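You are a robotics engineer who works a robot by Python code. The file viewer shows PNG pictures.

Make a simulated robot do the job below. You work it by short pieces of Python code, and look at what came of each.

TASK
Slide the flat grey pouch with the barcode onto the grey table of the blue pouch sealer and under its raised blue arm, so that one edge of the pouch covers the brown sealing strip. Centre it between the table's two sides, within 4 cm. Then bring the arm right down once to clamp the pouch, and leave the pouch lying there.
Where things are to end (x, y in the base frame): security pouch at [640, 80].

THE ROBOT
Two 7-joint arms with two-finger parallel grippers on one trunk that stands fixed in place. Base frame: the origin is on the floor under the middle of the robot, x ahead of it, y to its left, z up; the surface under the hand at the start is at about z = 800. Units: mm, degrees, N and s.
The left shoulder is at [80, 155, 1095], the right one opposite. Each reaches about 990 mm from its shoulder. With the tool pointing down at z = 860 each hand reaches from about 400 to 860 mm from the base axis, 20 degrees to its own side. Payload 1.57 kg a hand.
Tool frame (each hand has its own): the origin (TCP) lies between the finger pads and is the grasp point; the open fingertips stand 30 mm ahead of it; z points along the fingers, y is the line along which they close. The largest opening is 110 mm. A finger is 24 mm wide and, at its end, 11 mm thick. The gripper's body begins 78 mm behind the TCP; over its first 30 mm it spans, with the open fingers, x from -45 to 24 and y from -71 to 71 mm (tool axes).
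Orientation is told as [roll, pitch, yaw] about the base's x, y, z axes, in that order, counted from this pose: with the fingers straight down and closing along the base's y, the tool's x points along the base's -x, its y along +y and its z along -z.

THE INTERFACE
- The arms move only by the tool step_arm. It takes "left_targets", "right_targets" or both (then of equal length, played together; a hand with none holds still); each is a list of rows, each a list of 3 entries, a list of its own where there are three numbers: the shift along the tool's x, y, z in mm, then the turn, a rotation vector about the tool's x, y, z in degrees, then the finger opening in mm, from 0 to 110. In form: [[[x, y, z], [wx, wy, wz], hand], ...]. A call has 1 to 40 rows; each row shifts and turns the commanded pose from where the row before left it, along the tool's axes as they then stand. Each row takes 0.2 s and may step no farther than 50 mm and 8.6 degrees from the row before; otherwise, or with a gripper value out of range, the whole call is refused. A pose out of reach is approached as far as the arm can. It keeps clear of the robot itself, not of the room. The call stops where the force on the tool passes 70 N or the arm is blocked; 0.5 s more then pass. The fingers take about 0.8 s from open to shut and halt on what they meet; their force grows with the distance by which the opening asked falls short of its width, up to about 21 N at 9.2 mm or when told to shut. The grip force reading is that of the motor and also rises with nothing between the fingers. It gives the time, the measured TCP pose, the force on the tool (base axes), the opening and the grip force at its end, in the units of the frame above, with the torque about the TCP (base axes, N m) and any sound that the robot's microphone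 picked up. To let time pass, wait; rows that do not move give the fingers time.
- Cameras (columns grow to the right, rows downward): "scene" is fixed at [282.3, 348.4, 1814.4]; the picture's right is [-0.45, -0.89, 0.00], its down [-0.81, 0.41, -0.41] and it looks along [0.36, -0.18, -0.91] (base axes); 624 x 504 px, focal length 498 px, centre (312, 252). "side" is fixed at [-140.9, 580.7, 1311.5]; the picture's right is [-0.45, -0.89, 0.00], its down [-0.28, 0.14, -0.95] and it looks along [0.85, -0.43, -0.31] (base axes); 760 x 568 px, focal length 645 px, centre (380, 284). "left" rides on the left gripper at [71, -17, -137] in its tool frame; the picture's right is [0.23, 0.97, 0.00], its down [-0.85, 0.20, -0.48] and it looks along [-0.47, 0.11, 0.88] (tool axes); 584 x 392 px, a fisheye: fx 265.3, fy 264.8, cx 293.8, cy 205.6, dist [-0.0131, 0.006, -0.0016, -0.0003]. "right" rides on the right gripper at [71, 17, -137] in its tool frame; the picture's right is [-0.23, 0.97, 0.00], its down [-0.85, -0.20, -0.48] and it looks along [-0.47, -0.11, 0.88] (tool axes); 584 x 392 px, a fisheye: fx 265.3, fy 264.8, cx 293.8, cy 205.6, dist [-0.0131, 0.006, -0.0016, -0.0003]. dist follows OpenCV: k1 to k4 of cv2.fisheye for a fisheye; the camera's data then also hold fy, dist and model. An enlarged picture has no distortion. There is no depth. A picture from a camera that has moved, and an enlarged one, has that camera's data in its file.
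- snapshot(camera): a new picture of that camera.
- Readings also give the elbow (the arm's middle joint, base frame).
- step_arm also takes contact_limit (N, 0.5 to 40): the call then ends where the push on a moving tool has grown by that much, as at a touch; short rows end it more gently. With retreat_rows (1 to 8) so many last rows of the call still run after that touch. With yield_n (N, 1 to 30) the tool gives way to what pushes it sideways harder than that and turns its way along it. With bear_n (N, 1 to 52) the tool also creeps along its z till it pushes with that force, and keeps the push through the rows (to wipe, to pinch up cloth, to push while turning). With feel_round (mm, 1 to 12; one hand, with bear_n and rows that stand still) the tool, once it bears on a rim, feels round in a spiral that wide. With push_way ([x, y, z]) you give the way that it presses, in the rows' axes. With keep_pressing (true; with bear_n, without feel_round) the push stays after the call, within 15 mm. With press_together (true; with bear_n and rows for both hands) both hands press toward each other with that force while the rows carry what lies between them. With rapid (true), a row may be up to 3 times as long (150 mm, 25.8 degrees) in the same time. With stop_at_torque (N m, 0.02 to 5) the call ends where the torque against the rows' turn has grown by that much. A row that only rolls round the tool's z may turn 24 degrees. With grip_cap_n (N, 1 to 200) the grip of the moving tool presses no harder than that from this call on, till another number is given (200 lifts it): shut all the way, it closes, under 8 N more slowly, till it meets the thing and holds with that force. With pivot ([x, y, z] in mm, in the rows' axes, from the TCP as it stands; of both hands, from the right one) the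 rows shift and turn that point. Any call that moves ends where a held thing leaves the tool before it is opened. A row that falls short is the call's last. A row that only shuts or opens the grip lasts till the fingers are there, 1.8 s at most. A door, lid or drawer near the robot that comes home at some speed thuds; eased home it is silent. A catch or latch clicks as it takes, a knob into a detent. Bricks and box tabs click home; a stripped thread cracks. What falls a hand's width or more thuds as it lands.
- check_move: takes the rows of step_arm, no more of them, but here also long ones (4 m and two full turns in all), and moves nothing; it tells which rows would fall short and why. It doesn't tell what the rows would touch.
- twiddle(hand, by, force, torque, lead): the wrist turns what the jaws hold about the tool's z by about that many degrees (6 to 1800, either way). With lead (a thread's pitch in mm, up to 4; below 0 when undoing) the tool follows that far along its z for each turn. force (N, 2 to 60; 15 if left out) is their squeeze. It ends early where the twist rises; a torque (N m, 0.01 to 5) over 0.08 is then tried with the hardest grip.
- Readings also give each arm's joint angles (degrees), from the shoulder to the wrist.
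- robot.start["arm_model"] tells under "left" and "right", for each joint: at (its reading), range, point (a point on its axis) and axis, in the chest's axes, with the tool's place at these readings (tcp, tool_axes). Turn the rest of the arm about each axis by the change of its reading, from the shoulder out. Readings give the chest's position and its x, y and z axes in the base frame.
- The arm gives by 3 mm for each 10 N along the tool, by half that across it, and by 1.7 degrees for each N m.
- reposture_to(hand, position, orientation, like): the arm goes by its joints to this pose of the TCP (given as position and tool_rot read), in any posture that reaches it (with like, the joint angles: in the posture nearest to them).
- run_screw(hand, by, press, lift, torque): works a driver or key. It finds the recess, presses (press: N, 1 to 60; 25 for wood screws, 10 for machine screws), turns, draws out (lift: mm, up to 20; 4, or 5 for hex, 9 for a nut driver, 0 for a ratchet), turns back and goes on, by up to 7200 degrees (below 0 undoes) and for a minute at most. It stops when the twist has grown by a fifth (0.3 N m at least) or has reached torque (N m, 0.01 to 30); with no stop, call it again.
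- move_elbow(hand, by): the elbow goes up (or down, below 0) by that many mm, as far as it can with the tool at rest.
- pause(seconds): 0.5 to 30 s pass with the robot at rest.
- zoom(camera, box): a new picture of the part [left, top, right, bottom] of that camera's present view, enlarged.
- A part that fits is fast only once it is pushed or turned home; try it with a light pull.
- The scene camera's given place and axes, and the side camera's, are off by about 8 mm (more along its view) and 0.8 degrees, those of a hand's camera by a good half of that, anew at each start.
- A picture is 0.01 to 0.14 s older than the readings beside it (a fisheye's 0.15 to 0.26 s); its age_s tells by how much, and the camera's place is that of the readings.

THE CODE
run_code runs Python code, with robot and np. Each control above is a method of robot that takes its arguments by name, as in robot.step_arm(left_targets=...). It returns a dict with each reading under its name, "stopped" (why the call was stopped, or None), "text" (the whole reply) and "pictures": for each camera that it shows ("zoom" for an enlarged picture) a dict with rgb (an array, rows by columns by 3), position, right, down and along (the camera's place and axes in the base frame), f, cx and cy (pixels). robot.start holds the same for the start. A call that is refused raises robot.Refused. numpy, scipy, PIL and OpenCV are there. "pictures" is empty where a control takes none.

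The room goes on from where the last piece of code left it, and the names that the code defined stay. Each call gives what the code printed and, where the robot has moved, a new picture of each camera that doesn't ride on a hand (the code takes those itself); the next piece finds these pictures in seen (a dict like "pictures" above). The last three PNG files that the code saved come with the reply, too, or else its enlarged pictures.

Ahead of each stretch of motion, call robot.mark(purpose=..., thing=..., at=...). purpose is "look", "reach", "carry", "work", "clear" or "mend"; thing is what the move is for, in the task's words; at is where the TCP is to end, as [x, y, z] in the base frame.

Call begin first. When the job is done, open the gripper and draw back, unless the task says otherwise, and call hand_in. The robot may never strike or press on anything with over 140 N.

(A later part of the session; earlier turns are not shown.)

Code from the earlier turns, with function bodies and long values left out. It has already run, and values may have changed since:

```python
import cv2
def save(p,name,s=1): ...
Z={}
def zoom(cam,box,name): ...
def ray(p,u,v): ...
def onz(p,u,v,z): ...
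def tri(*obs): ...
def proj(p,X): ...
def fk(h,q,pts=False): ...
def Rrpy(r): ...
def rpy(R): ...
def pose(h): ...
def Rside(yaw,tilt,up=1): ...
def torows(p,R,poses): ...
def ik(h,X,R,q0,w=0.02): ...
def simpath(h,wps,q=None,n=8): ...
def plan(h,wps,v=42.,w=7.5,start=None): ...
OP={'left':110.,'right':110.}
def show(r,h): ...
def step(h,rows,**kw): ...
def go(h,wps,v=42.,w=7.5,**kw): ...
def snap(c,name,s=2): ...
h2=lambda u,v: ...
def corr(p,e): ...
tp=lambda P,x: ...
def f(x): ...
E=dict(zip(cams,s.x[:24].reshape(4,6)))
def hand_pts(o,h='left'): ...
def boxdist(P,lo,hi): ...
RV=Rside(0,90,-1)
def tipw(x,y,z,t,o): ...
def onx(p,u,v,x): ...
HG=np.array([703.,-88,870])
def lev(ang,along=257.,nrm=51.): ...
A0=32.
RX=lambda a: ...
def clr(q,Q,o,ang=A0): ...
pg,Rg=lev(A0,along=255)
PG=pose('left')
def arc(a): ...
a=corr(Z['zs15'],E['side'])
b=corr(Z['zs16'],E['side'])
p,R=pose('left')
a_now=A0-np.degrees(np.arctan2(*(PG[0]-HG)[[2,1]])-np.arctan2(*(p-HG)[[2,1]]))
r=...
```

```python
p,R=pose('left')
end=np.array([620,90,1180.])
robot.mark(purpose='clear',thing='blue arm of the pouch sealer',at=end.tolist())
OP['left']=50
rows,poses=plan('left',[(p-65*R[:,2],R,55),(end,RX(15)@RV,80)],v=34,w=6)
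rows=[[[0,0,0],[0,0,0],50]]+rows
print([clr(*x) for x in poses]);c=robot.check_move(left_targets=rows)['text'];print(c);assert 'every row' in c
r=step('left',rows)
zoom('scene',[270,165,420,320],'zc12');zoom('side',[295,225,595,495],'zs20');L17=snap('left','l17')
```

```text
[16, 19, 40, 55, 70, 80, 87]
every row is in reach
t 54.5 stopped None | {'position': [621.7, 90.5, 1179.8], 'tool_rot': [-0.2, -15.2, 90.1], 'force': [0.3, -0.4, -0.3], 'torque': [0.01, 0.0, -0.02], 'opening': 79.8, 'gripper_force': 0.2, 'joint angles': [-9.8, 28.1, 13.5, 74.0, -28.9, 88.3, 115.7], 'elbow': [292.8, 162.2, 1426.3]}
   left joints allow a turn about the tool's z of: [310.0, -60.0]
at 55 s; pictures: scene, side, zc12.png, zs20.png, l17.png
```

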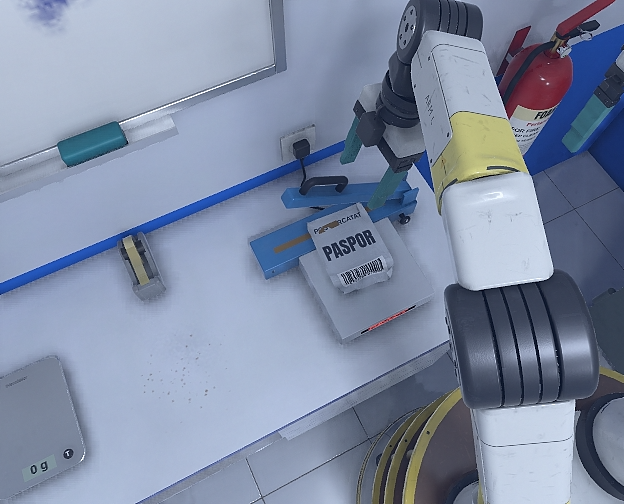

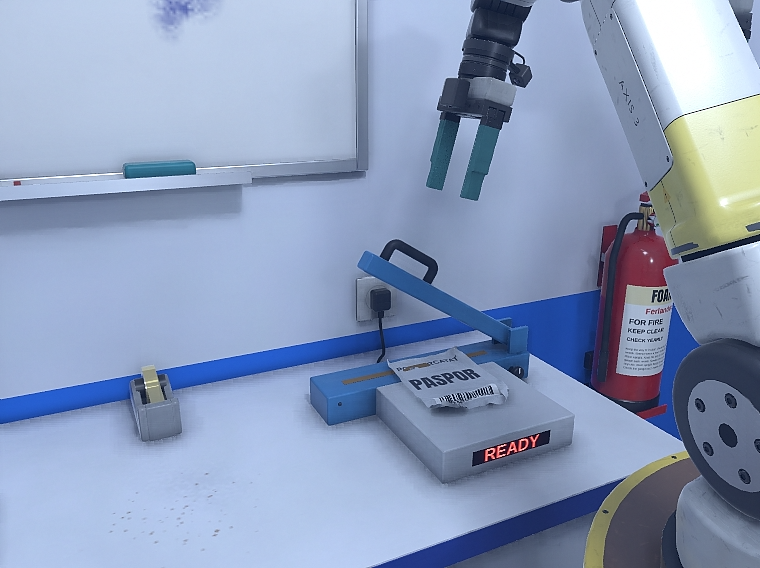

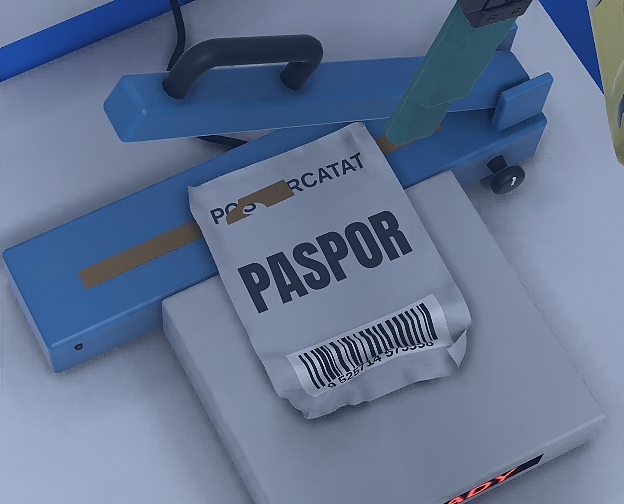

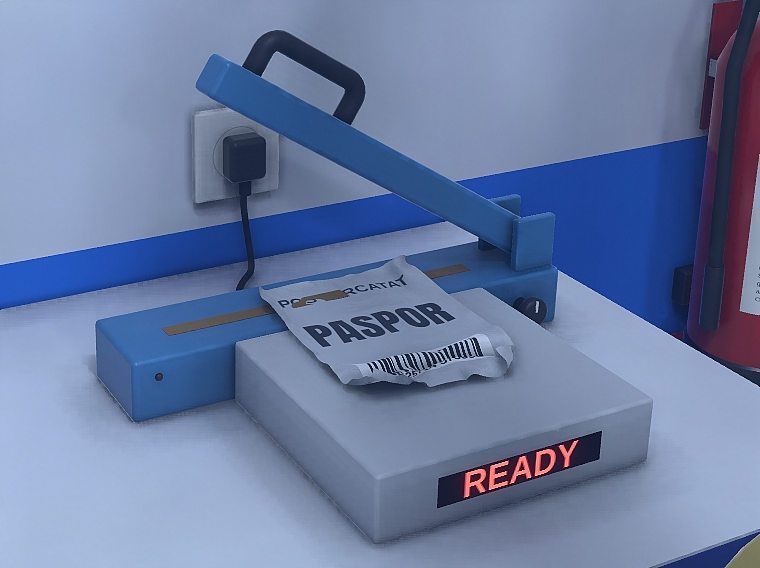

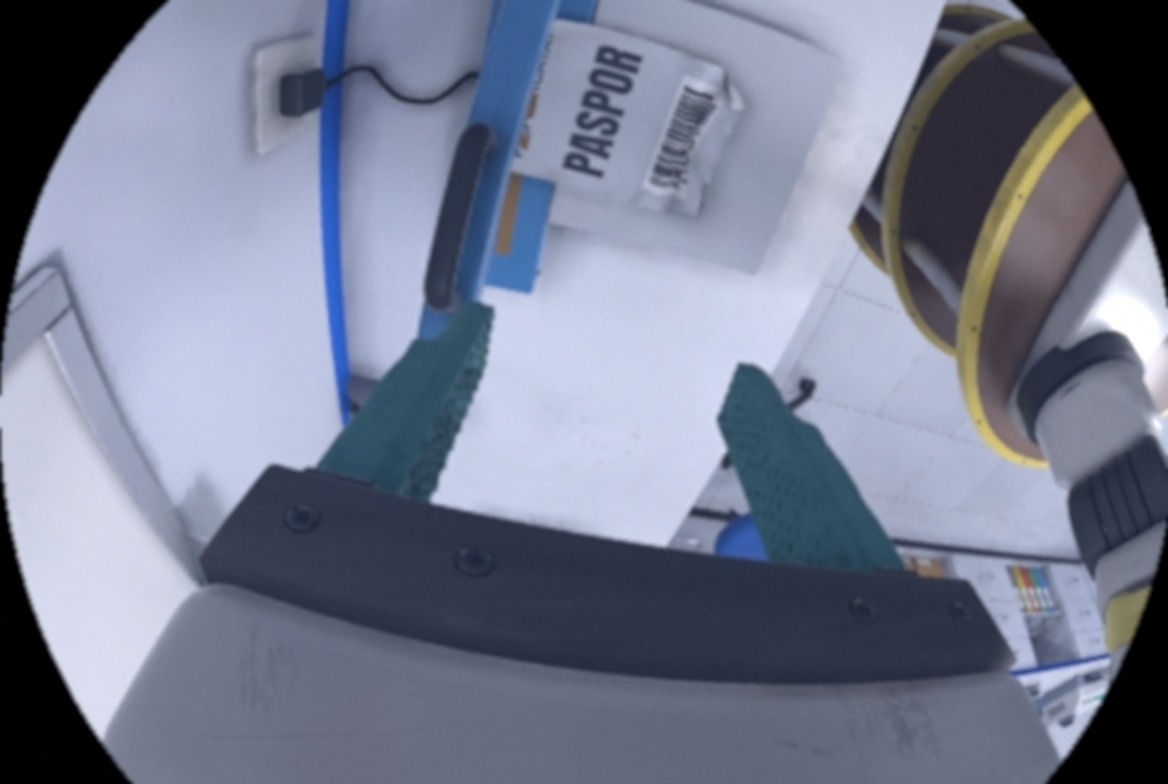

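```python
cc=corr(Z['zc12'],E['scene'])
out=np.array([onz(cc,*q,854) for q in [(188,186),(260,160),(357,121),(407,195),(462,291),(472,322),(458,375),(380,397),(308,418),(279,392),(232,299),(195,222)]])
m=cv2.moments(out[:,:2].astype(np.float32));print('centre',m['m10']/m['m00'],m['m01']/m['m00'],'leading edge',out[:3,0])
print('table sides',onz(cc,162,301,850),onz(cc,451,170,850))
```

```text
centre 637.153498456379 78.49012817060998 leading edge [733.9 729.8 727. ]
table sides [667.4 188.5 850. ] [666.7 -29.9 850. ]
at 55 s; pictures: none, as the robot has not moved
```

Request:
hand_in()

```text
Handed in.
```

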